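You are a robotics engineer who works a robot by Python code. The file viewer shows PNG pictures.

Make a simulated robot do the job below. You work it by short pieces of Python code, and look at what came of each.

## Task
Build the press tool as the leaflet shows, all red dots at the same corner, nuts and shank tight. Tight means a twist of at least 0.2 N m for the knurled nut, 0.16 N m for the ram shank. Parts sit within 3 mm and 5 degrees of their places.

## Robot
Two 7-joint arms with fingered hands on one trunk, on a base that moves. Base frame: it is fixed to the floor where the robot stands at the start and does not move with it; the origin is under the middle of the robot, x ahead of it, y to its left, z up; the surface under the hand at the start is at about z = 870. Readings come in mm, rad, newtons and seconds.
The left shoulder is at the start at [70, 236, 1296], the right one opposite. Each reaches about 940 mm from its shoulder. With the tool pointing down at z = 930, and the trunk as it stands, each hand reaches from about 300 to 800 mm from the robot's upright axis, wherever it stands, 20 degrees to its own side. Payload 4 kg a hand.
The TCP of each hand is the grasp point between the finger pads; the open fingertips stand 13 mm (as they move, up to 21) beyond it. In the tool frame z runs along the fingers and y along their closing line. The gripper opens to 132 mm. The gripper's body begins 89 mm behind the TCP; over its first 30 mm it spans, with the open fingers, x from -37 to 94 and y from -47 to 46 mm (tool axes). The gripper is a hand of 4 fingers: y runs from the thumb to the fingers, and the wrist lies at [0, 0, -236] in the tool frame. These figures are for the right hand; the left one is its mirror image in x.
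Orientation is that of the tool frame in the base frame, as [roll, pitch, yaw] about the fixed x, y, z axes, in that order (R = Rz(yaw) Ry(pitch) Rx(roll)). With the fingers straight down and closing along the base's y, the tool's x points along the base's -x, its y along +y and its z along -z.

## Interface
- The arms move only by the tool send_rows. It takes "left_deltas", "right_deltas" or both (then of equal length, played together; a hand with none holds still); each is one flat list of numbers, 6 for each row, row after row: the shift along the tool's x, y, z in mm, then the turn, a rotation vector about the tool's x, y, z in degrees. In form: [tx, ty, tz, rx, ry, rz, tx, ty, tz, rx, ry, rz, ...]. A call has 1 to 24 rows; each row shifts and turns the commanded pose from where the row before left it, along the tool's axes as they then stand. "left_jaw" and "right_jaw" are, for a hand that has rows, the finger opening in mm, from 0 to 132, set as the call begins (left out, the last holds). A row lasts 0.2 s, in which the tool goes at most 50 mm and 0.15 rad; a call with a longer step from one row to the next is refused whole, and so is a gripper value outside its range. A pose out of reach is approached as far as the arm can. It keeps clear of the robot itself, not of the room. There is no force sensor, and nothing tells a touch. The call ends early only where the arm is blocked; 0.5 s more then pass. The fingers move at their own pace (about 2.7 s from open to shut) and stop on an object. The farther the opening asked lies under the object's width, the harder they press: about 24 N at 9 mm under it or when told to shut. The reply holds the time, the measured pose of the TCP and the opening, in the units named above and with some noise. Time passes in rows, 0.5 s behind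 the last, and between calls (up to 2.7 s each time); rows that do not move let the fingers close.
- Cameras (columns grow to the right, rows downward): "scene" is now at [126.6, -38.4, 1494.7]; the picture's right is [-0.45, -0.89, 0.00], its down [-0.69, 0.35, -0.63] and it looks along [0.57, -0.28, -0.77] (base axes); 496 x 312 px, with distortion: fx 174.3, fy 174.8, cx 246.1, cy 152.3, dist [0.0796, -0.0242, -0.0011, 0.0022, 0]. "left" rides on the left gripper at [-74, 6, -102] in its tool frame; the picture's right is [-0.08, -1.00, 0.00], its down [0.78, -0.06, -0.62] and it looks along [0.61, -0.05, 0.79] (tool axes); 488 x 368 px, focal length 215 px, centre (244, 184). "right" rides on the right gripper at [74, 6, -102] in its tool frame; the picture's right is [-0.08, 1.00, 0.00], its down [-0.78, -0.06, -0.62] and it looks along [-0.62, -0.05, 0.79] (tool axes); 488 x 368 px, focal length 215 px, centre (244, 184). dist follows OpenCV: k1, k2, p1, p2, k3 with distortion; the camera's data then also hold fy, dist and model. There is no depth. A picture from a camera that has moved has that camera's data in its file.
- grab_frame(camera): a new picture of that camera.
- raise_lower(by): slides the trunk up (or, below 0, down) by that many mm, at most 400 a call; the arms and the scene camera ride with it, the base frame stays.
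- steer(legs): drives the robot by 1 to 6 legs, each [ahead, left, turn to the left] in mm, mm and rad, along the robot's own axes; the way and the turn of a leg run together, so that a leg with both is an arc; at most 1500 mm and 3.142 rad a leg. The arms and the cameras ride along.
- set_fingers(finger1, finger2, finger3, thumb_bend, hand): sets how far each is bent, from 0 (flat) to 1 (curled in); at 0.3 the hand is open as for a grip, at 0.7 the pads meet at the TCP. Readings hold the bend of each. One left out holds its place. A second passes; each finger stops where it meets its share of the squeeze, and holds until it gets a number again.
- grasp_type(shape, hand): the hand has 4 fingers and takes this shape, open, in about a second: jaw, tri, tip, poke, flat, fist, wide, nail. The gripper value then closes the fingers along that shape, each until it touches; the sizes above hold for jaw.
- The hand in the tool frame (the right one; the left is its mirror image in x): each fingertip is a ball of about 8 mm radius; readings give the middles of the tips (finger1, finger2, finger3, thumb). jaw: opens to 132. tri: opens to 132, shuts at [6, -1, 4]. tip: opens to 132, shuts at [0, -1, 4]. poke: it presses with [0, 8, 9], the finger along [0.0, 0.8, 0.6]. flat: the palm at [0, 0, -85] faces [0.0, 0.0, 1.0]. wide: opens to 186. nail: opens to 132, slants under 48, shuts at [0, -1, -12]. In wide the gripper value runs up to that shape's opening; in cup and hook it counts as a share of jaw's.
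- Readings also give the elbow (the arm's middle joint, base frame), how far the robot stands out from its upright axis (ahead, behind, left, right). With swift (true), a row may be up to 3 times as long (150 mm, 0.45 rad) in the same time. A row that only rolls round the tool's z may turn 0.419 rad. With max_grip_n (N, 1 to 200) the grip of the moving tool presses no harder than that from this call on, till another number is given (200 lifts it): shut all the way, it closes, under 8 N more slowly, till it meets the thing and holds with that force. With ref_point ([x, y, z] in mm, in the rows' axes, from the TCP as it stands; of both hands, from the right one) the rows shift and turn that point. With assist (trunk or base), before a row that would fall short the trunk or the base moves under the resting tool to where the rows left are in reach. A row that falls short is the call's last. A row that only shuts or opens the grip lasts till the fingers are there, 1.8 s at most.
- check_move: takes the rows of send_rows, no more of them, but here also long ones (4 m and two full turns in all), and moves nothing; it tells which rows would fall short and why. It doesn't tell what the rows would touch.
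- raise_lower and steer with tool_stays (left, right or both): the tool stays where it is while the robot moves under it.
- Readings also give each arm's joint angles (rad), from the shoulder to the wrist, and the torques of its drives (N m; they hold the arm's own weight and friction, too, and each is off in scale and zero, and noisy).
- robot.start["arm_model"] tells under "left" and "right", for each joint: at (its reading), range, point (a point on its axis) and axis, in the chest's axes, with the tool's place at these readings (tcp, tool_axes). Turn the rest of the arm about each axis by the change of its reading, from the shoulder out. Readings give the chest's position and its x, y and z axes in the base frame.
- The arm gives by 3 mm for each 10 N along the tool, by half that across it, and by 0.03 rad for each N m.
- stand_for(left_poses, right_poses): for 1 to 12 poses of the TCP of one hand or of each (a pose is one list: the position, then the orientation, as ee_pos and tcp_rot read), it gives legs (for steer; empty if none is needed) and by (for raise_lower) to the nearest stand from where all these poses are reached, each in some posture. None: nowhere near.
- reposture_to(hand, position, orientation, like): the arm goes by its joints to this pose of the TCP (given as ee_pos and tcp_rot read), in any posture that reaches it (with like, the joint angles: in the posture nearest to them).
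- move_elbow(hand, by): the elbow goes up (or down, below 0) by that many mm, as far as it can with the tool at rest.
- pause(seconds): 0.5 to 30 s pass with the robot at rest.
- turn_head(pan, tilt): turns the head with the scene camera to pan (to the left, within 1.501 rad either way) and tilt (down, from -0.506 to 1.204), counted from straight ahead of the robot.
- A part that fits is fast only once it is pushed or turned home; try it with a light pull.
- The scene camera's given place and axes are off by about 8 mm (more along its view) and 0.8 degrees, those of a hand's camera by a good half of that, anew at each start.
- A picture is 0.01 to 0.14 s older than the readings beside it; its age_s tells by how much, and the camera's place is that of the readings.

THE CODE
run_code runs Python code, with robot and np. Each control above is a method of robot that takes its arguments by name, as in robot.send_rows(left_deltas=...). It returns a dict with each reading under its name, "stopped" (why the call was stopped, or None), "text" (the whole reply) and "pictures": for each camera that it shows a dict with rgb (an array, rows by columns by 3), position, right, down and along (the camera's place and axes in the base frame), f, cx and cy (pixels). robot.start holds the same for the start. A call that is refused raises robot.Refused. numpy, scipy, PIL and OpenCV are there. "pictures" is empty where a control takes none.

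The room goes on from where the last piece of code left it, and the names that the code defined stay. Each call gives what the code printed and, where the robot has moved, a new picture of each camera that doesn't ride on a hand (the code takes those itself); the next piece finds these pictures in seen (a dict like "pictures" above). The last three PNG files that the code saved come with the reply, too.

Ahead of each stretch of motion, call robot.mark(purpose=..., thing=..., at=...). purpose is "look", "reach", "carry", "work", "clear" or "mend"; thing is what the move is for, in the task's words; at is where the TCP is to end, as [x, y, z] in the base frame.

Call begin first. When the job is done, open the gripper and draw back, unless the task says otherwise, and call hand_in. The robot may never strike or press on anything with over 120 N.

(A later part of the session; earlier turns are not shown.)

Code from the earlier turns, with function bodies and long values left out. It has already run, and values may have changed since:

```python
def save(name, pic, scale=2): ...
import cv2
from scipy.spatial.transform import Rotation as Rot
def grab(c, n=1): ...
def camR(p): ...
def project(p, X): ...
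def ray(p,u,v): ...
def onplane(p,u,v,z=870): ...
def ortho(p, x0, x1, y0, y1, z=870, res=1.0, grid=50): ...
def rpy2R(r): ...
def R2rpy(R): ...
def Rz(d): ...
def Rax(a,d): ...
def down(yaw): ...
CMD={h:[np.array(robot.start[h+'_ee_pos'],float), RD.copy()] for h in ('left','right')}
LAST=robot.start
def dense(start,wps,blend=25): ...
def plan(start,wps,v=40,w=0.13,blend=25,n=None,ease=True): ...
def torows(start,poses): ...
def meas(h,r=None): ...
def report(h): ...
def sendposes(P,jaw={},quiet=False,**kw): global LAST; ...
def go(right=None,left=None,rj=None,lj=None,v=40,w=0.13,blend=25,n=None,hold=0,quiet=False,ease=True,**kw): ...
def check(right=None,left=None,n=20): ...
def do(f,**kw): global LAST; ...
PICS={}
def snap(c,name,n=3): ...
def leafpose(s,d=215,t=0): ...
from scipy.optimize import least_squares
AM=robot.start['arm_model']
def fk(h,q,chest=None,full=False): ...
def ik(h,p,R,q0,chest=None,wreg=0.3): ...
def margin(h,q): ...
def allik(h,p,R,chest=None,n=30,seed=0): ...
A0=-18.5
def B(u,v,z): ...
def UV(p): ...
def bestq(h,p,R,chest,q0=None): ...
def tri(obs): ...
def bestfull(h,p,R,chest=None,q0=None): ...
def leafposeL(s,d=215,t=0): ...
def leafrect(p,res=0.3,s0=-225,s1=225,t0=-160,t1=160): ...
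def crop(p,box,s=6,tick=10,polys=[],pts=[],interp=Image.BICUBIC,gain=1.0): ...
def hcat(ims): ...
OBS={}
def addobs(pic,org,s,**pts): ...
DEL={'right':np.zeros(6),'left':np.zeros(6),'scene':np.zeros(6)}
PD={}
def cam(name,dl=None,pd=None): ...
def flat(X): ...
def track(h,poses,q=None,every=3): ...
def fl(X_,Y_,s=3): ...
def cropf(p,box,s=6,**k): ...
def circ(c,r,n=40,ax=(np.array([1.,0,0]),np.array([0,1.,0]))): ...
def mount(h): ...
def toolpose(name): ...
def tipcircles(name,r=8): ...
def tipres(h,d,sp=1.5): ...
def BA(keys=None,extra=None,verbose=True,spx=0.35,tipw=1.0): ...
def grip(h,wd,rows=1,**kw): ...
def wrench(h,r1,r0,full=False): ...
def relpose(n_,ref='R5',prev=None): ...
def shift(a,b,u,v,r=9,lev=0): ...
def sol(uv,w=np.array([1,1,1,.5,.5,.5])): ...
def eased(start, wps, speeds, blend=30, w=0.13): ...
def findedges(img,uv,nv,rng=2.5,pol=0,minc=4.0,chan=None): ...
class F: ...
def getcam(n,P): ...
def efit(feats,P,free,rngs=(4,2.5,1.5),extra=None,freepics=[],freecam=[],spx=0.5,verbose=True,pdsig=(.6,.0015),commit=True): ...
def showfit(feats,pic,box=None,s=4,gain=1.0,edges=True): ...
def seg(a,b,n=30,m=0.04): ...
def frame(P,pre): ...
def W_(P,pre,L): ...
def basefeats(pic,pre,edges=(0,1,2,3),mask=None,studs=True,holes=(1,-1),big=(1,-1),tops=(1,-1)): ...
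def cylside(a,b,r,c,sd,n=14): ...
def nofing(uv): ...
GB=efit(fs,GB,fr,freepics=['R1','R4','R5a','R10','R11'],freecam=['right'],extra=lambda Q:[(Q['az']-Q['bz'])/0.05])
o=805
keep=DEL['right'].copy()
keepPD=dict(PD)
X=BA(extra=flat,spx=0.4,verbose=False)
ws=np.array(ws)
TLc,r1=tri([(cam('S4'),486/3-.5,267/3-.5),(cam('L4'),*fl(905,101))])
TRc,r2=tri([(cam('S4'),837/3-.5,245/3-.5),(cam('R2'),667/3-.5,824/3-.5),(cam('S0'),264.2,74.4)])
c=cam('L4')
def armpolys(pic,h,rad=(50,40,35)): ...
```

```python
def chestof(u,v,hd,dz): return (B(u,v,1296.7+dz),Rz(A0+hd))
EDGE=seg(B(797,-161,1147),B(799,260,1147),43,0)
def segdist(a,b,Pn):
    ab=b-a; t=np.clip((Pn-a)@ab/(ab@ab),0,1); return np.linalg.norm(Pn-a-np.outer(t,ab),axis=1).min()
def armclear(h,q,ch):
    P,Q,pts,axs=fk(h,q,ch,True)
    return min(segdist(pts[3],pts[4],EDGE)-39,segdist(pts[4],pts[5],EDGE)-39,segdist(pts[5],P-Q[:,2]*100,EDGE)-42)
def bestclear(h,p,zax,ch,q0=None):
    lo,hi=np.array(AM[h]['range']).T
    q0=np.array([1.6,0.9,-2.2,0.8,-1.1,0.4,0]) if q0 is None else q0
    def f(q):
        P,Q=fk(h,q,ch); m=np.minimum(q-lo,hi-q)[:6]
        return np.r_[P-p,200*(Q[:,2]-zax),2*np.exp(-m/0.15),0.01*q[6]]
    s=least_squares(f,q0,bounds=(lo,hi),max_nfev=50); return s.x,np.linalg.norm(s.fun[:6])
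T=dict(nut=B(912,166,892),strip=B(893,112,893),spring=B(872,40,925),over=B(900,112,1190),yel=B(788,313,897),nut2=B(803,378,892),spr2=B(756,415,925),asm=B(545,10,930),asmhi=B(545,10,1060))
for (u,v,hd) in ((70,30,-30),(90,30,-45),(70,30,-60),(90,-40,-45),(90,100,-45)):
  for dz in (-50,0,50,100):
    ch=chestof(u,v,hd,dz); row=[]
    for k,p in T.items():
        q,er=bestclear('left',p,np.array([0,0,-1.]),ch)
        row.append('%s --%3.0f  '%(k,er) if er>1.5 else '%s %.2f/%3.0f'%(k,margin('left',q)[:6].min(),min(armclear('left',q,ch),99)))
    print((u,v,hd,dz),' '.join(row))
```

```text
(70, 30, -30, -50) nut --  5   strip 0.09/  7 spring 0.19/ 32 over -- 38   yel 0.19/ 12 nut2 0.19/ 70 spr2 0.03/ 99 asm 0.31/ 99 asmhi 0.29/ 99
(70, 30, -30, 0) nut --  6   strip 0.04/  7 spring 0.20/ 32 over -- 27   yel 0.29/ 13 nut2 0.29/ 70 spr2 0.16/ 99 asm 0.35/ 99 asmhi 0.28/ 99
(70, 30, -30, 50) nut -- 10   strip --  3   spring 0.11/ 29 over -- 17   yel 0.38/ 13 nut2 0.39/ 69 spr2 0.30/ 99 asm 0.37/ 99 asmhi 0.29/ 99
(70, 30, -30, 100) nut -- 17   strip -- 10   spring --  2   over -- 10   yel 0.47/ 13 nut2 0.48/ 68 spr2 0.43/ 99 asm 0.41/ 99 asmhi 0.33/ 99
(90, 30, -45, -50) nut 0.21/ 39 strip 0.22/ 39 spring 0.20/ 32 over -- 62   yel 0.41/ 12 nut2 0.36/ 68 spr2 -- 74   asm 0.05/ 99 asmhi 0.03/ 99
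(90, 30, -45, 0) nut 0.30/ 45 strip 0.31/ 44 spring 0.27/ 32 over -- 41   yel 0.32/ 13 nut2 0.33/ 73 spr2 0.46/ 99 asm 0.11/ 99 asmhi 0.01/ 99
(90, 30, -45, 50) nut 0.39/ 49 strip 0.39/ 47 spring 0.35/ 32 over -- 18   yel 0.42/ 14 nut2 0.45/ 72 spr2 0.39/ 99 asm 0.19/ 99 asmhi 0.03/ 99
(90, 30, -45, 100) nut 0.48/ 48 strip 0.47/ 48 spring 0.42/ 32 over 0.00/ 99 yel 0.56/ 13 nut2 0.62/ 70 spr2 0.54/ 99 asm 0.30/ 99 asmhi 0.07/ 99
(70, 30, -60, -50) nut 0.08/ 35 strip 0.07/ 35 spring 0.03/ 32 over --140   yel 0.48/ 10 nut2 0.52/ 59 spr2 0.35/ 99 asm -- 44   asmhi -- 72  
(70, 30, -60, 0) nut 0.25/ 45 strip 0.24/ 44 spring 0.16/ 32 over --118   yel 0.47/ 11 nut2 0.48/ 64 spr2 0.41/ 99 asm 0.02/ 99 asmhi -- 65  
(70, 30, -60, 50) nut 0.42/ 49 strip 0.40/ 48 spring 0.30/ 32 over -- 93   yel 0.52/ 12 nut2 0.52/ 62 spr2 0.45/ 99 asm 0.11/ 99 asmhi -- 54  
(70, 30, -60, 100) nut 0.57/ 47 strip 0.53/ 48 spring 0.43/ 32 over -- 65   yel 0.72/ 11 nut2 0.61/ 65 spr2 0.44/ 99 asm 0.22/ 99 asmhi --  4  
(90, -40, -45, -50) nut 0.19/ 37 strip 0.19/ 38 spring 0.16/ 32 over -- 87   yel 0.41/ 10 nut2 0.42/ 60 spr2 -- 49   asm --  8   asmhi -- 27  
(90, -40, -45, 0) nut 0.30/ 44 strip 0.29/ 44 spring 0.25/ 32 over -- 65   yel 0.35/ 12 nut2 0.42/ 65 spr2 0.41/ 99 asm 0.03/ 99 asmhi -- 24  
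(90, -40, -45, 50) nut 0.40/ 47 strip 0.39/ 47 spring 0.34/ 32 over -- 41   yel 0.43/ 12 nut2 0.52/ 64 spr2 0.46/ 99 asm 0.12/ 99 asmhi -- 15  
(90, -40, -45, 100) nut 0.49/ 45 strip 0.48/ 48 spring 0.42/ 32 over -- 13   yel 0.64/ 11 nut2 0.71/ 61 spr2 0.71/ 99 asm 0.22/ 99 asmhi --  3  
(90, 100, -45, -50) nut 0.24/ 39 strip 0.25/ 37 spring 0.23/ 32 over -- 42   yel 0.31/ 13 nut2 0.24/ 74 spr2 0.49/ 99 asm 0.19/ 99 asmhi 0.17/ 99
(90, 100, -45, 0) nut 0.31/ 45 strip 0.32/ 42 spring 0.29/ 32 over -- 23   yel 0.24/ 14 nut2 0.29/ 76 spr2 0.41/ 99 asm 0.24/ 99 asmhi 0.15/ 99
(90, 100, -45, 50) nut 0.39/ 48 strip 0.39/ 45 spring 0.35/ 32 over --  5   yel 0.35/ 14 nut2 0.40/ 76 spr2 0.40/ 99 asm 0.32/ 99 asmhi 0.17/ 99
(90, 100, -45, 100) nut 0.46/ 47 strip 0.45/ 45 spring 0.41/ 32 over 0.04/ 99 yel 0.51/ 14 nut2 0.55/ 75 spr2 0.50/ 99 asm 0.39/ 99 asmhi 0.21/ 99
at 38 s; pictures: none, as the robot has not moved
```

```python
for nm,(a,b),(a2,b2) in (('ring',(535,747),(552,777)),('disc',(590,739),(609,765)),('dot',(767,725),(792,750)),('dot2',(825,715),(851,740))):
    u0=np.array([a/3-.5,b/3-.5]); g_=np.array([a2/3-.5,b2/3-.5])
    A=cv2.cvtColor(PICS['S0']['rgb'],cv2.COLOR_RGB2GRAY); Bm=cv2.cvtColor(PICS['S1']['rgb'],cv2.COLOR_RGB2GRAY)
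    q,st,_=cv2.calcOpticalFlowPyrLK(A,Bm,u0.reshape(1,1,2).astype(np.float32),g_.reshape(1,1,2).astype(np.float32),winSize=(9,9),maxLevel=0,flags=cv2.OPTFLOW_USE_INITIAL_FLOW,criteria=(3,50,1e-3))
    Xs,rr=tri([(cam('S0'),*u0),(cam('S1'),*q[0,0])]); print(nm,q[0,0]-g_,UV(Xs),rr)
for z in (100,150,200,250):
    print(z,[UV(onplane(cam('S1'),a/3-.5,b/3-.5,z)).round() for a,b in ((487,831),(940,748))],[UV(onplane(cam('S0'),a/3-.5,b/3-.5,z)).round() for a,b in ((470,797),(915,722))],'base',onplane(cam('S0'),742/3-.5,811/3-.5,z).round())
crop(PICS['S1'],(100,215,340,312),6,gain=1.7).save('a.png')
```

```text
ring [ 0.59 -1.6 ] [465.97 407.09 180.41] [array([ 0., -0.]), array([-0.,  0.])]
disc [ 0.61 -0.53] [459.5  286.01 195.45] [array([ 0.1, -0.1]), array([-0.1,  0.1])]
dot [-0.14 -0.13] [ 431.23 -101.66  183.45] [array([ 0., -0.]), array([-0.,  0.])]
dot2 [-1.39  0.12] [ 451.81 -249.09   89.19] [array([-0.4,  0.4]), array([ 0.4, -0.4])]
100 [array([398., 557., 100.]), array([ 406., -451.,  100.])] [array([411., 560., 100.]), array([ 410., -459.,  100.])] base [ 272. -117.  100.]
150 [array([390., 539., 150.]), array([ 398., -433.,  150.])] [array([401., 540., 150.]), array([ 400., -442.,  150.])] base [ 267. -114.  150.]
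200 [array([383., 520., 200.]), array([ 391., -415.,  200.])] [array([391., 520., 200.]), array([ 390., -425.,  200.])] base [ 262. -111.  200.]
250 [array([376., 502., 250.]), array([ 383., -397.,  250.])] [array([382., 499., 250.]), array([ 381., -409.,  250.])] base [ 257. -109.  250.]
at 38 s; pictures: a.png
```

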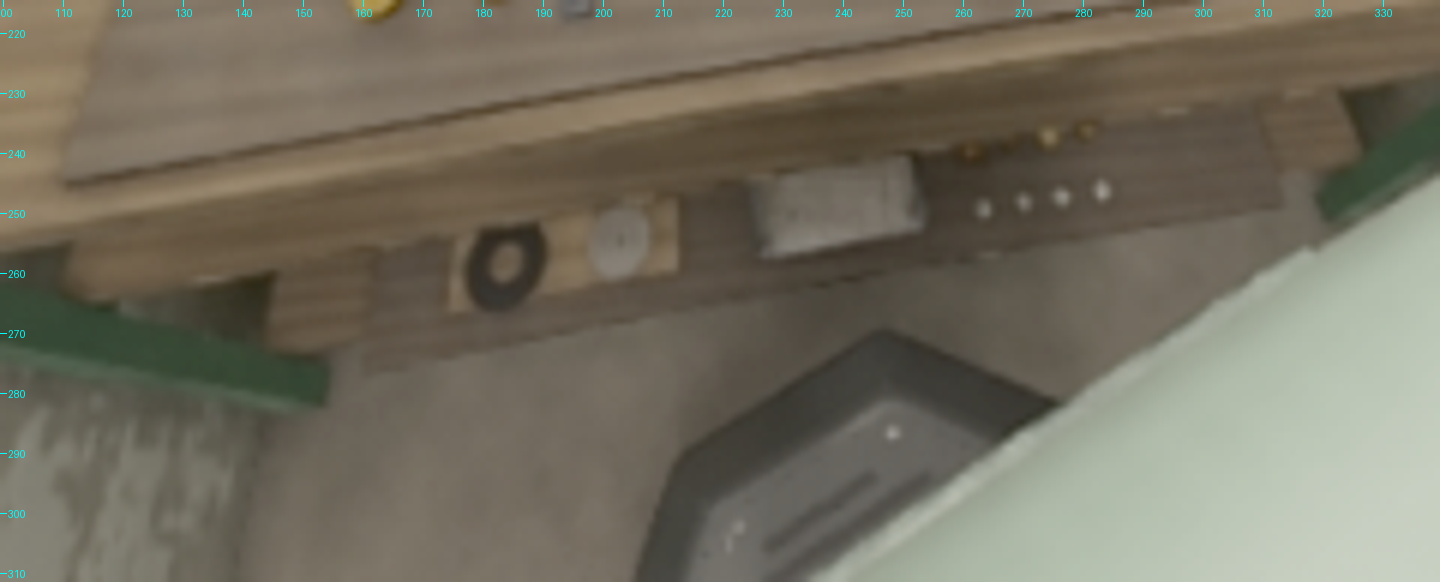

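```python
TR_=dict(dw1=B(465,-234,930),dw1h=B(465,-234,1000),pl=B(465,-370,1090),sq=B(465,-505,940),sqh=B(465,-505,1040),die=B(572,-462,895),hold=B(662,-262,900),asm=B(545,60,930),asmhi=B(545,90,1090),shk=B(428,-53,915))
TL_=dict(st=B(459,185,893),gr=B(553,380,900),asm=B(545,-35,930),asmhi=B(545,-35,1060))
for (u,v,hd) in ((55,45,0),(55,0,0),(55,-30,0),(55,20,-10)):
  for dz in (80,130,160):
    ch=chestof(u,v,hd,dz); row=[]
    for h,TT in (('right',TR_),('left',TL_)):
      for k,p in TT.items():
        q,er=bestclear(h,p,np.array([0,0,-1.]),ch,np.array([1.8,0.8,-2.2,1.5,-1.1,0.2,0]))
        el=UV(fk(h,q,ch,True)[2][3])[1]
        row.append('%s --%3.0f'%(k,er) if er>1.5 else '%s %.2f'%(k,margin(h,q)[:6].min())+('/%.0f'%el if k in('sq','sqh','pl','die') else ''))
      row.append('|')
    print((u,v,hd,dz),' '.join(row))
```

```text
(55, 45, 0, 80) dw1 0.38 dw1h 0.31 pl 0.07/-515 sq 0.32/-527 sqh 0.06/-532 die 0.44/-473 hold 0.43 asm 0.43 asmhi 0.39 shk 0.41 | st 0.42 gr 0.42 asm 0.27 asmhi 0.29 |
(55, 45, 0, 130) dw1 0.43 dw1h 0.36 pl 0.15/-517 sq 0.44/-522 sqh 0.19/-530 die 0.51/-460 hold 0.47 asm 0.43 asmhi 0.38 shk 0.43 | st 0.45 gr 0.48 asm 0.26 asmhi 0.29 |
(55, 45, 0, 160) dw1 0.47 dw1h 0.39 pl 0.20/-516 sq 0.51/-518 sqh 0.27/-529 die 0.55/-449 hold 0.49 asm 0.42 asmhi 0.38 shk 0.44 | st 0.47 gr 0.51 asm 0.25 asmhi 0.28 |
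(55, 0, 0, 80) dw1 0.39 dw1h 0.33 pl 0.13/-547 sq 0.32/-570 sqh 0.07/-575 die 0.43/-512 hold 0.43 asm 0.33 asmhi 0.28 shk 0.43 | st 0.42 gr 0.42 asm 0.38 asmhi 0.40 |
(55, 0, 0, 130) dw1 0.43 dw1h 0.37 pl 0.19/-549 sq 0.44/-565 sqh 0.20/-573 die 0.50/-501 hold 0.46 asm 0.32 asmhi 0.27 shk 0.43 | st 0.45 gr 0.49 asm 0.37 asmhi 0.40 |
(55, 0, 0, 160) dw1 0.46 dw1h 0.39 pl 0.23/-549 sq 0.50/-560 sqh 0.27/-572 die 0.54/-491 hold 0.48 asm 0.31 asmhi 0.27 shk 0.44 | st 0.48 gr 0.52 asm 0.37 asmhi 0.39 |
(55, -30, 0, 80) dw1 0.39 dw1h 0.34 pl 0.17/-565 sq 0.33/-597 sqh 0.10/-602 die 0.43/-537 hold 0.43 asm 0.25 asmhi 0.20 shk 0.43 | st 0.41 gr 0.42 asm 0.43 asmhi 0.45 |
(55, -30, 0, 130) dw1 0.43 dw1h 0.38 pl 0.22/-567 sq 0.44/-592 sqh 0.21/-601 die 0.50/-525 hold 0.46 asm 0.24 asmhi 0.20 shk 0.43 | st 0.46 gr 0.49 asm 0.43 asmhi 0.44 |
(55, -30, 0, 160) dw1 0.45 dw1h 0.40 pl 0.26/-567 sq 0.50/-587 sqh 0.28/-599 die 0.54/-516 hold 0.48 asm 0.23 asmhi 0.19 shk 0.43 | st 0.49 gr 0.53 asm 0.43 asmhi 0.43 |
(55, 20, -10, 80) dw1 0.41 dw1h 0.38 pl 0.24/-515 sq 0.37/-545 sqh 0.22/-546 die 0.43/-474 hold 0.41 asm 0.18 asmhi 0.13 shk 0.43 | st 0.40 gr 0.41 asm 0.43 asmhi 0.44 |
(55, 20, -10, 130) dw1 0.44 dw1h 0.40 pl 0.28/-519 sq 0.44/-539 sqh 0.29/-547 die 0.48/-459 hold 0.43 asm 0.16 asmhi 0.12 shk 0.43 | st 0.46 gr 0.50 asm 0.44 asmhi 0.44 |
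(55, 20, -10, 160) dw1 0.46 dw1h 0.41 pl 0.31/-520 sq 0.48/-534 sqh 0.34/-546 die 0.51/-446 hold 0.45 asm 0.15 asmhi 0.11 shk 0.43 | st 0.49 gr 0.55 asm 0.45 asmhi 0.43 |
at 38 s; pictures: none, as the robot has not moved
```

```python
TR_=dict(dw1=B(465,-234,930),dw1h=B(465,-234,1000),pl=B(465,-370,1090),sq=B(465,-505,940),sqh=B(465,-505,1010),die=B(572,-462,895),hold=B(662,-262,900),asm=B(560,55,930),asmhi=B(545,90,1090),shk=B(428,-53,915))
TL_=dict(st=B(459,185,893),gr=B(553,380,900),yel=B(788,313,897),spr2=B(756,415,925),asm=B(560,-35,930),asmhi=B(545,-65,1060))
for (u,v,hd) in ((85,100,-10),(85,130,-10),(85,100,-20),(85,130,-20),(85,160,-20),(85,160,-30)):
  for dz in (100,150):
    ch=chestof(u,v,hd,dz); row=[]
    for h,TT in (('right',TR_),('left',TL_)):
      for k,p in TT.items():
        q,er=bestclear(h,p,np.array([0,0,-1.]),ch,np.array([1.8,0.8,-2.2,1.5,-1.1,0.2,0]))
        el=UV(fk(h,q,ch,True)[2][3])[1]
        row.append('%s --%3.0f'%(k,er) if er>1.5 else '%s %.2f'%(k,margin(h,q)[:6].min())+('/%.0f'%el if k in('sq','sqh','pl','die','st','gr') else ''))
      row.append('|')
    print((u,v,hd,dz),' '.join(row))
```

```text
(85, 100, -10, 100) dw1 0.41 dw1h 0.35 pl 0.18/-468 sq 0.39/-475 sqh 0.27/-479 die 0.45/-413 hold 0.43 asm 0.38 asmhi 0.34 shk 0.42 | st 0.41/426 gr 0.44/582 yel 0.42 spr2 0.41 asm 0.34 asmhi 0.29 |
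(85, 100, -10, 150) dw1 0.46 dw1h 0.39 pl 0.24/-471 sq 0.48/-469 sqh 0.36/-477 die 0.51/-393 hold 0.47 asm 0.38 asmhi 0.33 shk 0.43 | st 0.45/428 gr 0.52/572 yel 0.39 spr2 0.46 asm 0.33 asmhi 0.28 |
(85, 130, -10, 100) dw1 0.40 dw1h 0.33 pl 0.16/-442 sq 0.39/-444 sqh 0.27/-448 die 0.45/-378 hold 0.43 asm 0.43 asmhi 0.41 shk 0.41 | st 0.42/421 gr 0.44/593 yel 0.41 spr2 0.42 asm 0.26 asmhi 0.21 |
(85, 130, -10, 150) dw1 0.46 dw1h 0.38 pl 0.23/-445 sq 0.48/-437 sqh 0.36/-446 die 0.50/-353 hold 0.46 asm 0.43 asmhi 0.40 shk 0.44 | st 0.44/424 gr 0.51/584 yel 0.36 spr2 0.46 asm 0.25 asmhi 0.21 |
(85, 100, -20, 100) dw1 0.42 dw1h 0.39 pl 0.28/-448 sq 0.40/-460 sqh 0.32/-464 die 0.42/-369 hold 0.39 asm 0.19 asmhi 0.16 shk 0.43 | st 0.33/423 gr 0.46/584 yel 0.45 spr2 0.42 asm 0.44 asmhi 0.45 |
(85, 100, -20, 150) dw1 0.45 dw1h 0.41 pl 0.32/-453 sq 0.46/-451 sqh 0.38/-462 die 0.38/-329 hold 0.15 asm 0.18 asmhi 0.15 shk 0.43 | st 0.46/425 gr 0.57/572 yel 0.50 spr2 0.49 asm 0.44 asmhi 0.44 |
(85, 130, -20, 100) dw1 0.42 dw1h 0.38 pl 0.27/-423 sq 0.40/-427 sqh 0.32/-433 die 0.39/-319 hold 0.37 asm 0.26 asmhi 0.23 shk 0.43 | st 0.37/415 gr 0.45/598 yel 0.45 spr2 0.42 asm 0.43 asmhi 0.42 |
(85, 130, -20, 150) dw1 0.46 dw1h 0.41 pl 0.31/-427 sq 0.46/-417 sqh 0.38/-430 die 0.08/-286 hold 0.03 asm 0.25 asmhi 0.22 shk 0.44 | st 0.45/419 gr 0.55/586 yel 0.49 spr2 0.49 asm 0.43 asmhi 0.41 |
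(85, 160, -20, 100) dw1 0.42 dw1h 0.37 pl 0.25/-396 sq 0.40/-392 sqh 0.31/-399 die 0.08/-273 hold 0.24 asm 0.32 asmhi 0.29 shk 0.43 | st 0.41/409 gr 0.44/608 yel 0.44 spr2 0.42 asm 0.40 asmhi 0.34 |
(85, 160, -20, 150) dw1 0.46 dw1h 0.40 pl 0.30/-401 sq 0.46/-380 sqh 0.37/-395 die --  7 hold --  4 asm 0.31 asmhi 0.28 shk 0.44 | st 0.45/414 gr 0.53/598 yel 0.49 spr2 0.48 asm 0.38 asmhi 0.33 |
(85, 160, -30, 100) dw1 0.43 dw1h 0.40 pl 0.31/-368 sq 0.37/-350 sqh 0.32/-364 die -- 20 hold -- 18 asm 0.12 asmhi 0.10 shk 0.43 | st 0.30/401 gr 0.41/605 yel 0.46 spr2 0.41 asm 0.43 asmhi 0.43 |
(85, 160, -30, 150) dw1 0.46 dw1h 0.42 pl 0.34/-374 sq 0.36/-320 sqh 0.36/-356 die -- 31 hold -- 29 asm 0.10 asmhi 0.09 shk 0.44 | st 0.44/406 gr 0.53/591 yel 0.52 spr2 0.51 asm 0.45 asmhi 0.43 |
at 38 s; pictures: none, as the robot has not moved
```

```python
def legto(u,v,hd):
    x,y,th=LAST['robot x, y, heading']; tg=B(u,v,0)[:2]; d=np.radians(A0+hd)-th
    D=np.array([[np.cos(th),np.sin(th)],[-np.sin(th),np.cos(th)]])@(tg-[x,y])
    M=np.eye(2) if abs(d)<1e-6 else np.array([[np.sin(d),np.cos(d)-1],[1-np.cos(d),np.sin(d)]])/d
    a=np.linalg.solve(M,D); return [float(a[0]),float(a[1]),float(d)]
def camtool(h):
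    p=robot.grab_frame(camera=h)['pictures'][h]; Rm,tm=mount(h); R=camR(p).T@Rm.T
    return np.array(p['position'])-R@tm,R
def resync(h,level=None):
    P,R=camtool(h); P2,R2=meas(h)
    CMD[h]=[(2*P+P2)/3,R@Rot.from_rotvec(Rot.from_matrix(R.T@R2).as_rotvec()/3).as_matrix()]
def yawof(R): return np.degrees(np.arctan2(-R[1,0],-R[0,0]))
leg=legto(85,110,-12); print(leg)
robot.mark(purpose='reach',thing='dowel pin',at=B(465,-234,985).round().tolist())
r=do(robot.steer,legs=[leg],tool_stays='left')
print(UV(r['robot x, y, heading'][:2]+[0]),np.degrees(r['robot x, y, heading'][2])-A0,UV(meas('right')[0]),yawof(meas('right')[1])-A0); report('left')
r=do(robot.raise_lower,by=120,tool_stays='both')
print(r['text'])
resync('right'); report('left'); report('right'); print(UV(CMD['right'][0]),yawof(CMD['right'][1])-A0)
snap('right','R12'); snap('left','L12'); snap('scene','S12',4); save('a.png',PICS['R12'],3)
```

```text
[34.320331642071956, 62.836254485683895, -0.5303254218582705]
[ 83.68 108.88   0.  ] -11.522988464855139 [ 477.   -197.76  989.3 ] 59.84421357834079
left t=42.3 pos [ 783.9  173.1 1080.9] err [-0.5  3.2  0.9] roterr [-0.09  0.23  0.05] w 132.0 q [ 2.12  1.26 -1.97  1.8  -1.39  0.18  0.05] tau [13.29, -7.02, 8.76, -1.53, 0.52, 0.09, 0.09]
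time_s: 44.8
left_ee_pos: [783.7, 173.1, 1080.7]
left_tcp_rot: [3.139, -0.259, -1.019]
left_gripper_width: 132.0
left_shape: jaw
left_bend: [0.3, 0.3, 0.3, 0.3]
left_fingertips: [[-23.1, 74.6, 4.9], [0.0, 73.5, 5.0], [23.3, 73.4, 4.6], [0.0, -76.3, 4.4]]
left_joint angles: [1.897, 1.269, -2.075, 1.796, -1.1, 0.045, 0.026]
left_joint torques: [12.92, -4.54, 8.87, -0.33, 0.53, 0.0, 0.12]
left_elbow: [566.8, 459.2, 1443.2]
right_ee_pos: [389.5, -339.0, 988.9]
right_tcp_rot: [3.14, -0.001, -2.421]
right_gripper_width: 132.3
right_shape: jaw
right_bend: [0.3, 0.3, 0.3, 0.29]
right_fingertips: [[24.0, 74.6, 4.9], [0.3, 74.3, 5.4], [-23.0, 73.8, 5.6], [-0.9, -74.5, 4.7]]
right_joint angles: [1.726, 0.733, -2.166, 2.004, -1.073, -0.091, -0.037]
right_joint torques: [14.95, -0.6, 10.33, 1.11, -0.1, 0.06, 0.03]
right_elbow: [185.5, -486.5, 1437.2]
trunk travel left (down, up): [-894.0, 46.0]
robot x, y, heading: [113.8, 76.7, -0.524]
stands out: [581.0, 288.0, 634.0, 528.0]
chest position: [117.4, 74.8, 1415.4]
chest axes: [[0.8649, -0.502, -0.0016], [0.502, 0.8649, -0.0004], [0.0016, -0.0005, 1.0]]
head pan, tilt: [-0.464, 0.883]
left t=44.8 pos [ 783.7  173.1 1080.7] err [-0.7  3.2  0.7] roterr [0.07 0.19 0.08] w 132.0 q [ 1.9   1.27 -2.08  1.8  -1.1   0.04  0.03] tau [12.92, -4.54, 8.87, -0.33, 0.53, 0.0, 0.12]
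right t=44.8 pos [ 389.5 -339.   988.9] err [ 0.1 -0.9  0.4] roterr [-0.   -0.02 -0.  ] w 132.3 q [ 1.73  0.73 -2.17  2.   -1.07 -0.09 -0.04] tau [14.95, -0.6, 10.33, 1.11, -0.1, 0.06, 0.03]
[ 476.53 -197.06  988.49] 59.79043912410339
at 45 s; pictures: scene, a.png
```

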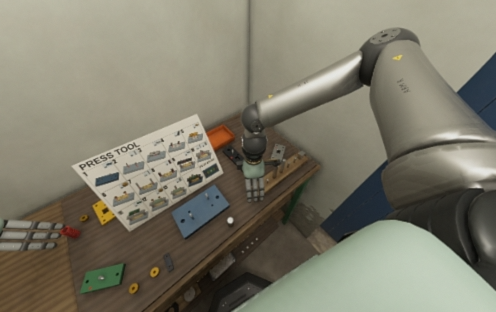

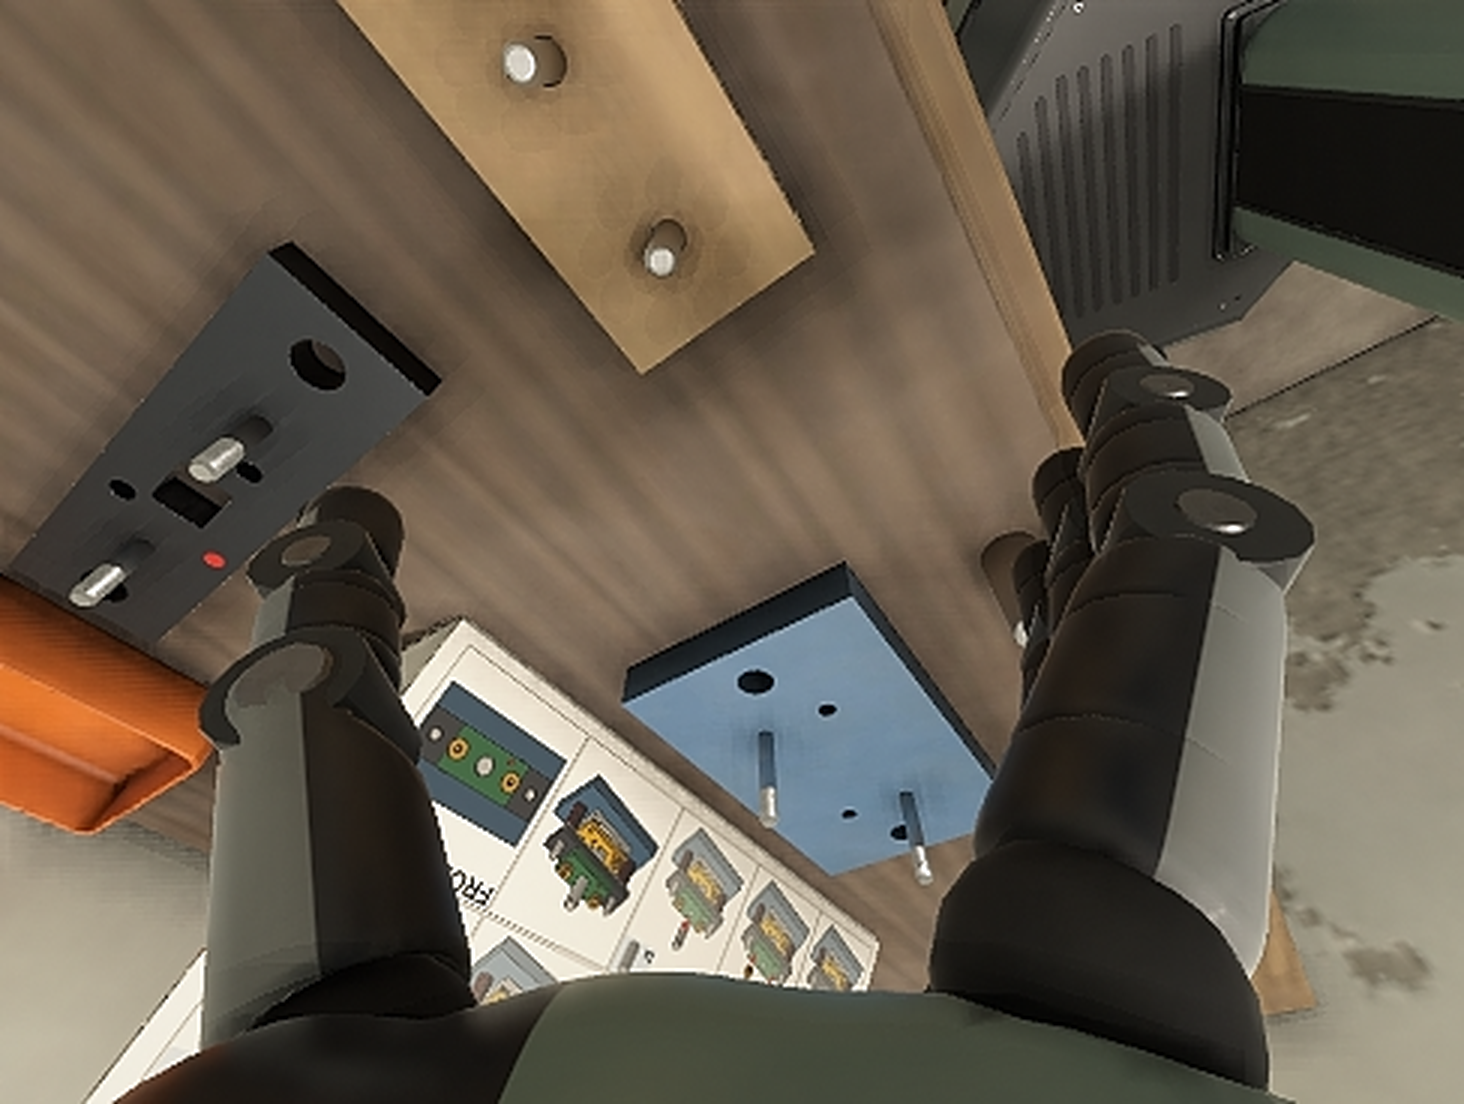

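```python
fs=basefeats('R12','b',mask=nofing,edges=(0,1,2,3),big=(-1,))
Q=efit(fs,GB,{k:3 for k in('bx','by','bz','byaw')}); print(GB['bx'],GB['by'],GB['bz'],GB['byaw'])
c=cam('R12')
for k,(a,b,z) in dict(d1top=(661,260,933.5),d2top=(520,62,933.5),FL=(644,374,909.5),NL=(814,252,909.5),hP1=(318,364,896.4),hdot=(214,560,896.4)).items(): print(k,UV(onplane(c,a/3-.5,b/3-.5,z)))
hcat([crop(PICS['R12'],(155,0,245,110),8),showfit(fs,'R12',s=5)]).save('a.png')
print('left wall',[UV(onplane(cam('S4'),a/3-.5,b/3-.5,z)).round() for a,b,z in((60,801,876),(283,397,876),(432,853,0),(418,930,0))])
print([UV(onplane(cam('L1'),a/3-.5,b/3-.5,0)).round() for a,b in((402,300),(393,440))])
```

```text
bx=523.76(0.35) by=-162.74(0.34) bz=903.18(0.36) byaw=71.43(0.14)
  med|r| {'R12': 0.11}
522.7587426308139 -162.64888936065034 904.7122948494127 71.50492830617581
d1top [ 466.52 -233.6   933.5 ]
d2top [ 466.81 -278.49  933.5 ]
FL [ 495.98 -207.96  909.5 ]
NL [ 436.82 -208.79  909.5 ]
hP1 [ 584.26 -265.61  896.4 ]
hdot [ 689.45 -240.69  896.4 ]
left wall [array([372., 672., 876.]), array([924., 679., 876.]), array([391., 705.,  -0.]), array([266., 704.,   0.])]
[array([-36., 698.,   0.]), array([-368.,  687.,    0.])]
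at 45 s; pictures: a.png
```

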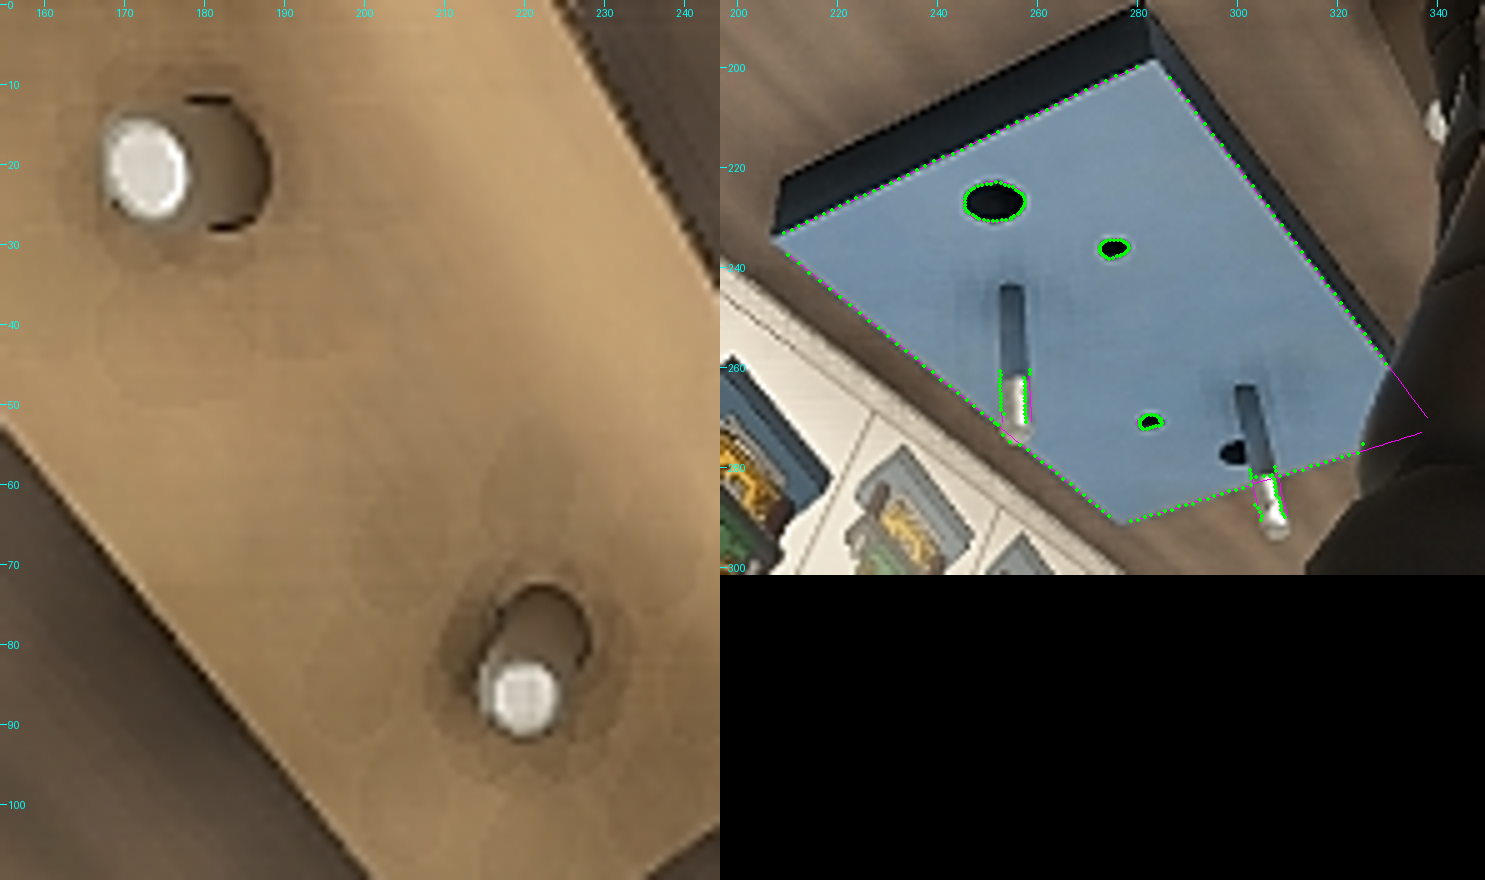

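```python
D1=B(466,-233.8,933.5); R60=down(A0+60)
robot.mark(purpose='reach',thing='dowel pin',at=(D1+[0,0,-4]).round().tolist())
r=do(robot.grasp_type,shape='tip',hand='right'); print(r['right_fingertips'],r['right_bend'])
go(right=[(D1+[0,0,45],R60),(D1+[0,0,20],R60)],rj=26,n=9)
print(LAST['right_fingertips'],LAST['right_bend'])
snap('right','R13'); crop(PICS['R13'],(0,0,488,368),3,tick=20,polys=tipcircles('R13')).save('a.png')
crop(PICS['L12'],(0,0,488,368),3,tick=20).rotate(180).save('b.png')
```

```text
[[23.4, 98.4, -8.1], [0.3, 74.3, 5.4], [-23.3, 97.9, -9.4], [0.1, -76.7, 3.3]] [0.07, 0.3, 0.06, 0.24]
right t=48.0 pos [ 366.3 -368.6  954.5] err [-1.4  1.   1. ] roterr [ 0.15  0.06 -0.16] w 29.5 q [ 1.63  0.83 -2.15  1.95 -1.05 -0.15 -0.18] tau [14.37, -0.68, 9.89, 1.56, 0.01, 0.01, -0.02]
[[22.9, 103.0, -11.8], [-0.1, 20.9, 5.2], [-23.2, 101.0, -10.9], [-0.1, -26.9, 4.0]] [0.01, 0.62, 0.01, 0.6]
at 48 s; pictures: scene, a.png, b.png
```

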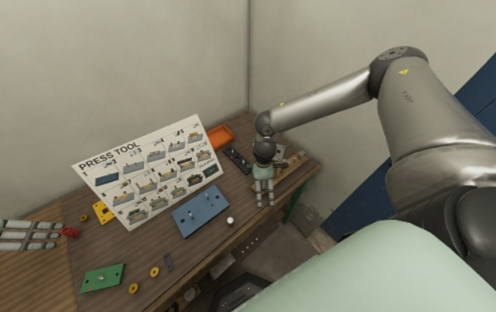

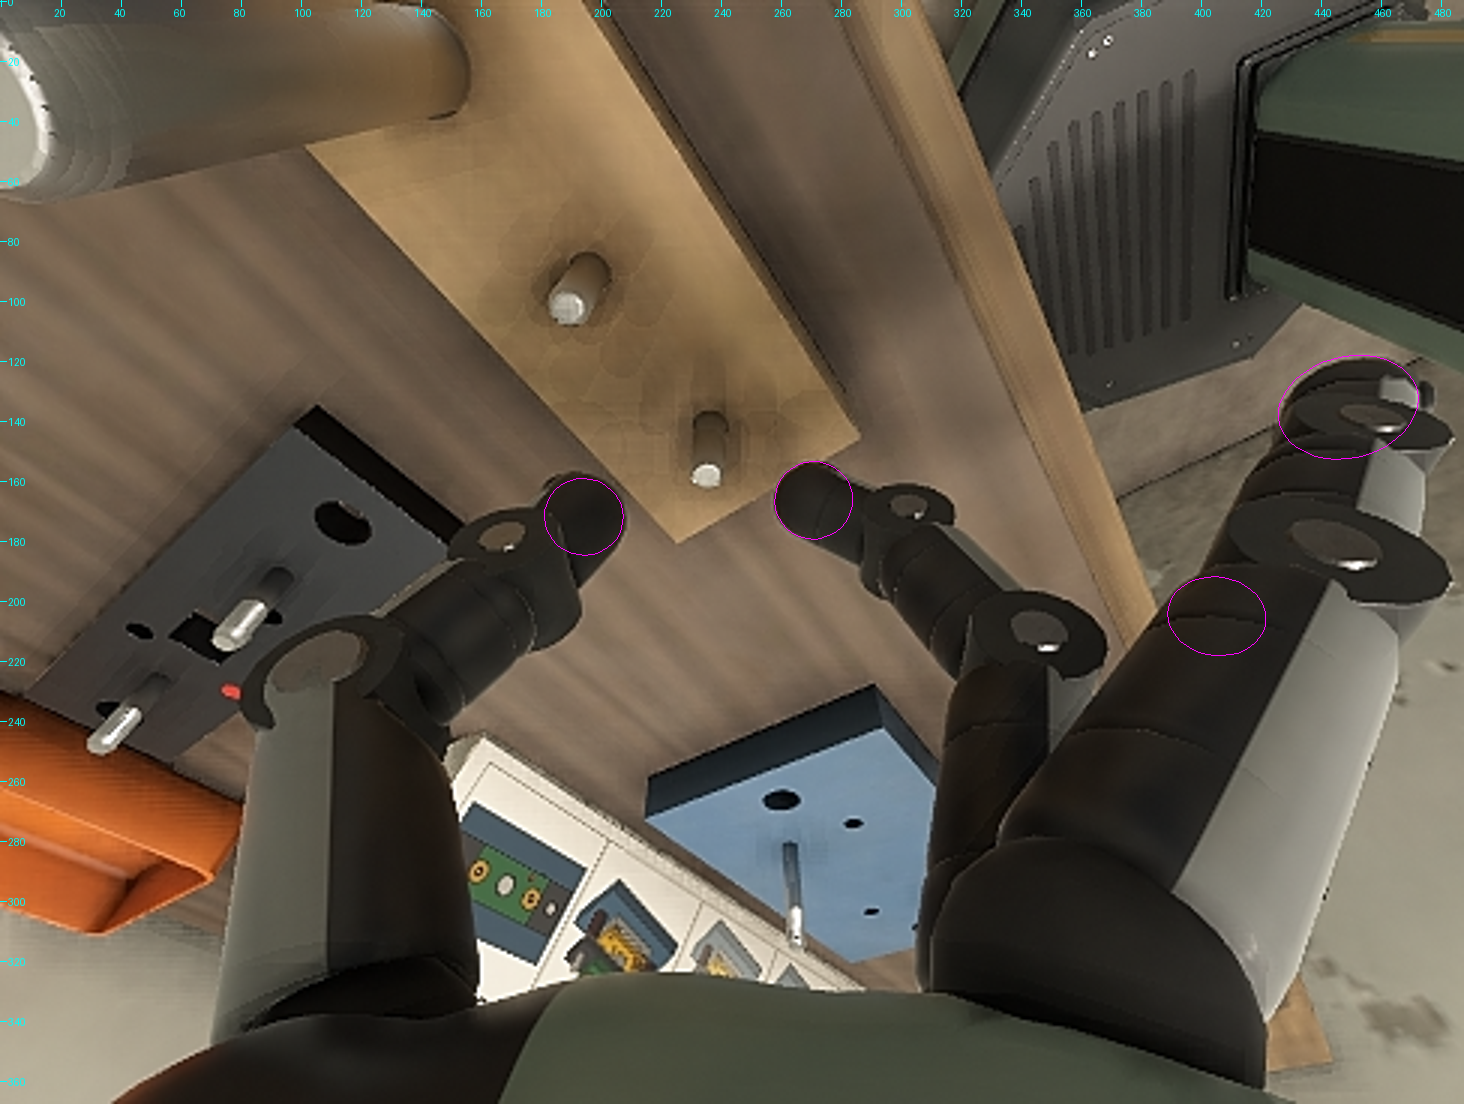

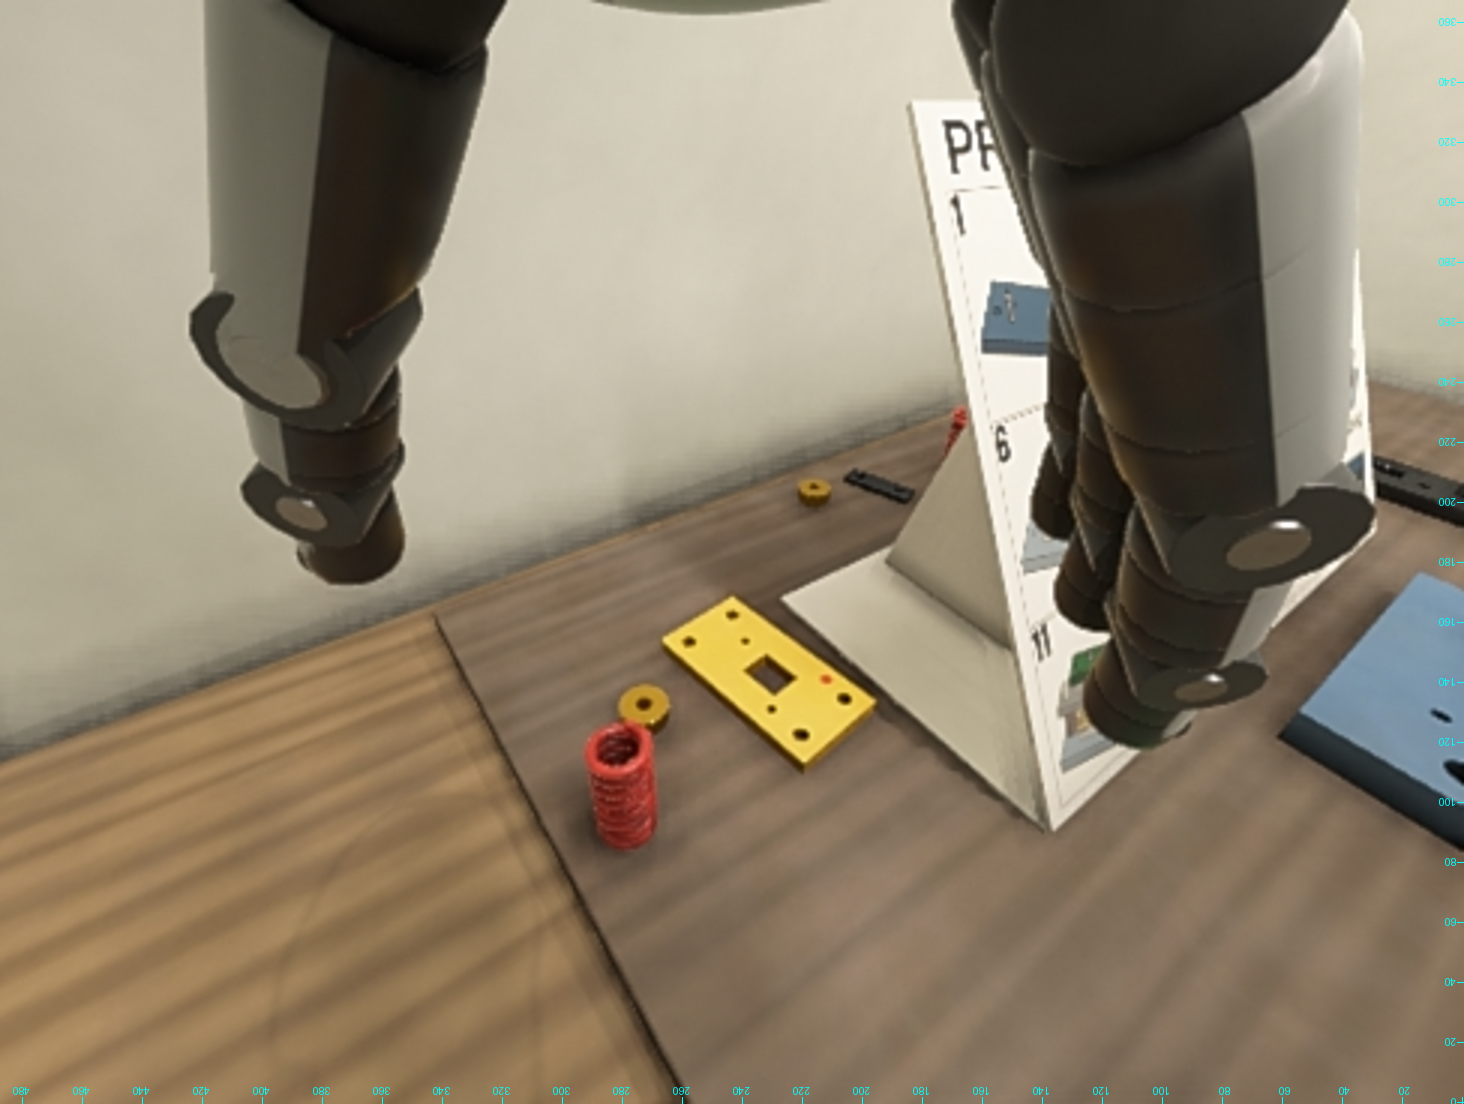

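```python
def pinfeats(pic,pre,sides=True,top=True,rt='rt',r='r',zs=(-20,-3),mask=None):
    fs=[]
    if top: fs.append(F(pic,lambda P,c:W_(P,pre,circ((0,0,0),P[rt],28)),mask,pol=-1))
    if sides:
        for sd in (1,-1): fs.append(F(pic,lambda P,c,sd=sd:cylside(W_(P,pre,(0,0,zs[0])),W_(P,pre,(0,0,zs[1])),P[r],c,sd),mask,w=0.7,minc=2))
    return fs
D2=B(466.5,-278.7,933.5)
GP=dict(rt=2.9,r=4,ax=D1[0],ay=D1[1],az=933.5,ayaw=0,bx=D2[0],by=D2[1],bz=933.5,byaw=0)
fs=sum([pinfeats(n_,p_,sides=(n_=='R13')) for n_ in('R12','R13') for p_ in 'ab'],[])
GP=efit(fs,GP,{k:3 for k in('rt','r','ax','ay','az','bx','by','bz')},rngs=(2,1.5,1.2),extra=lambda Q:[(Q['az']-Q['bz'])/0.1])
hcat([showfit(fs,'R12',s=7),showfit(fs,'R13',s=7)]).save('a.png')
P,R=toolpose('R13'); print('in tool',R.T@(frame(GP,'a')[0]-P), UV(frame(GP,'a')[0]),UV(frame(GP,'b')[0]), P-CMD['right'][0])
```

```text
rt=2.66(0.09) r=3.93(0.11) ax=367.61(0.26) ay=-370.38(0.19) az=931.44(0.62) bx=353.68(0.18) by=-412.80(0.12) bz=931.43(0.61)
  med|r| {'R12': 0.43, 'R13': 0.27}
in tool [-0.29 -1.7  21.82] [ 466.14 -234.6   931.44] [ 466.39 -279.24  931.43] [-1.44  0.23 -0.24]
at 48 s; pictures: a.png
```

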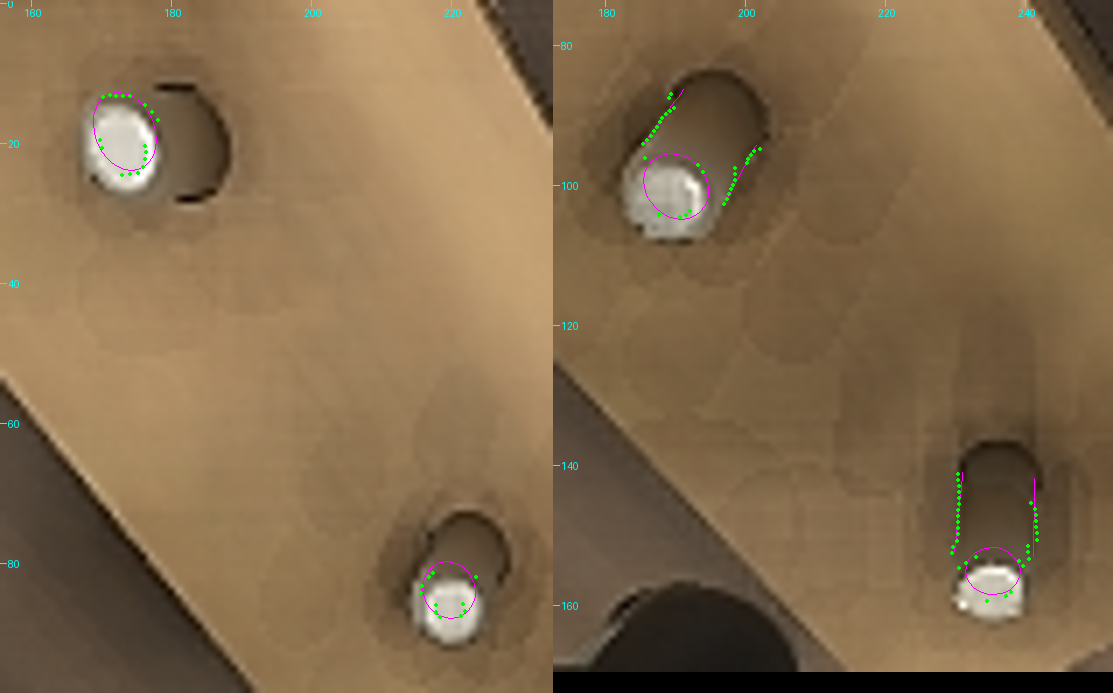

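```python
def pinfeats(pic,pre,sides=True,top=True,rt='rt',r='r',zs=(-20,-3),mask=None):
    fs=[]
    if top: fs.append(F(pic,lambda P,c:W_(P,pre,circ((0,0,0),P[rt],28)),mask,pol=1))   # +1: bright inside, seen from above
    if sides:
        for sd in (1,-1): fs.append(F(pic,lambda P,c,sd=sd:cylside(W_(P,pre,(0,0,zs[0])),W_(P,pre,(0,0,zs[1])),P[r],c,sd),mask,w=0.7,minc=2))
    return fs
GP=dict(rt=3,r=4,ax=D1[0],ay=D1[1],az=933.5,ayaw=0,bx=D2[0],by=D2[1],bz=933.5,byaw=0)
fs=sum([pinfeats(n_,p_,sides=(n_=='R13')) for n_ in('R12','R13') for p_ in 'ab'],[])
GP=efit(fs,GP,{k:3 for k in('rt','r','ax','ay','az','bx','by','bz')},rngs=(2.5,1.5,1.2),extra=lambda Q:[(Q['az']-Q['bz'])/0.1])
hcat([showfit(fs,'R12',s=7),showfit(fs,'R13',s=7)]).save('a.png')
P,R=toolpose('R13'); print('in tool',R.T@(frame(GP,'a')[0]-P), UV(frame(GP,'a')[0]),UV(frame(GP,'b')[0]), P-CMD['right'][0])
```

```text
rt=2.94(0.04) r=4.07(0.12) ax=369.11(0.16) ay=-369.22(0.12) az=932.06(0.34) bx=354.89(0.11) by=-412.62(0.08) bz=932.05(0.34)
  med|r| {'R12': 0.28, 'R13': 0.26}
in tool [-2.18 -1.81 21.2 ] [ 467.19 -233.02  932.06] [ 467.48 -278.69  932.05] [-1.44  0.23 -0.24]
at 48 s; pictures: a.png
```

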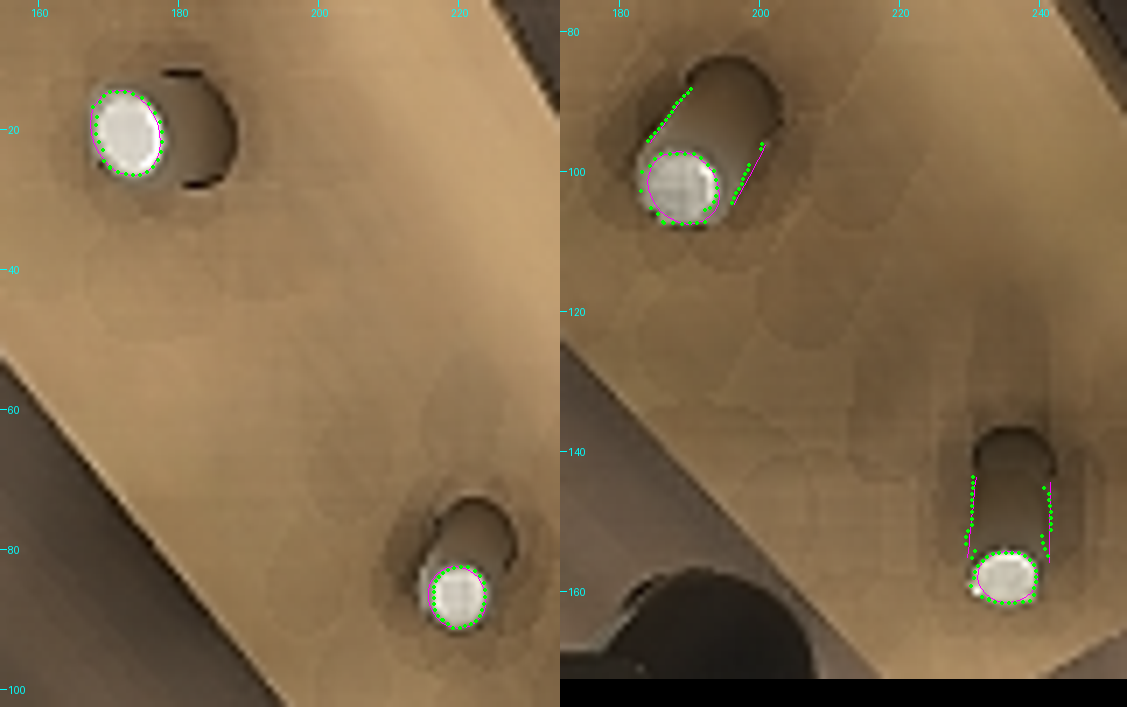

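```python
def toolmove(h,d,R=None):
    p,Q=CMD[h]; return (p+Q@np.array(d,float),Q if R is None else R)
go(right=[toolmove('right',(-2.0,0,10)),toolmove('right',(-2.0,0,24))],v=10,rj=20)
snap('right','R14a')
grip('right',0); print(LAST['right_fingertips'])
snap('right','R14')
hcat([crop(PICS[k],(180,120,300,230),6,polys=tipcircles(k),gain=1.5) for k in('R14a','R14')]).save('a.png')
```

```text
right t=49.1 pos [ 369.1 -368.8  930.6] err [-0.1 -0.5  1.1] roterr [ 0.15  0.14 -0.04] w 19.0 q [ 1.57  0.8  -2.16  1.9  -1.   -0.18 -0.2 ] tau [14.17, 0.68, 9.66, 1.59, 0.08, -0.11, -0.01]
right t=50.6 pos [ 368.9 -368.4  930.4] err [-0.3 -0.1  0.9] roterr [ 0.19  0.09 -0.04] w 3.0 q [ 1.57  0.8  -2.16  1.9  -1.   -0.18 -0.2 ] tau [14.69, -0.28, 10.13, 0.79, -0.08, -0.2, -0.04]
[[22.9, 93.9, -5.1], [0.3, 7.5, 5.3], [-23.8, 94.0, -4.4], [-0.1, -10.7, 2.5]]
at 51 s; pictures: scene, a.png
```

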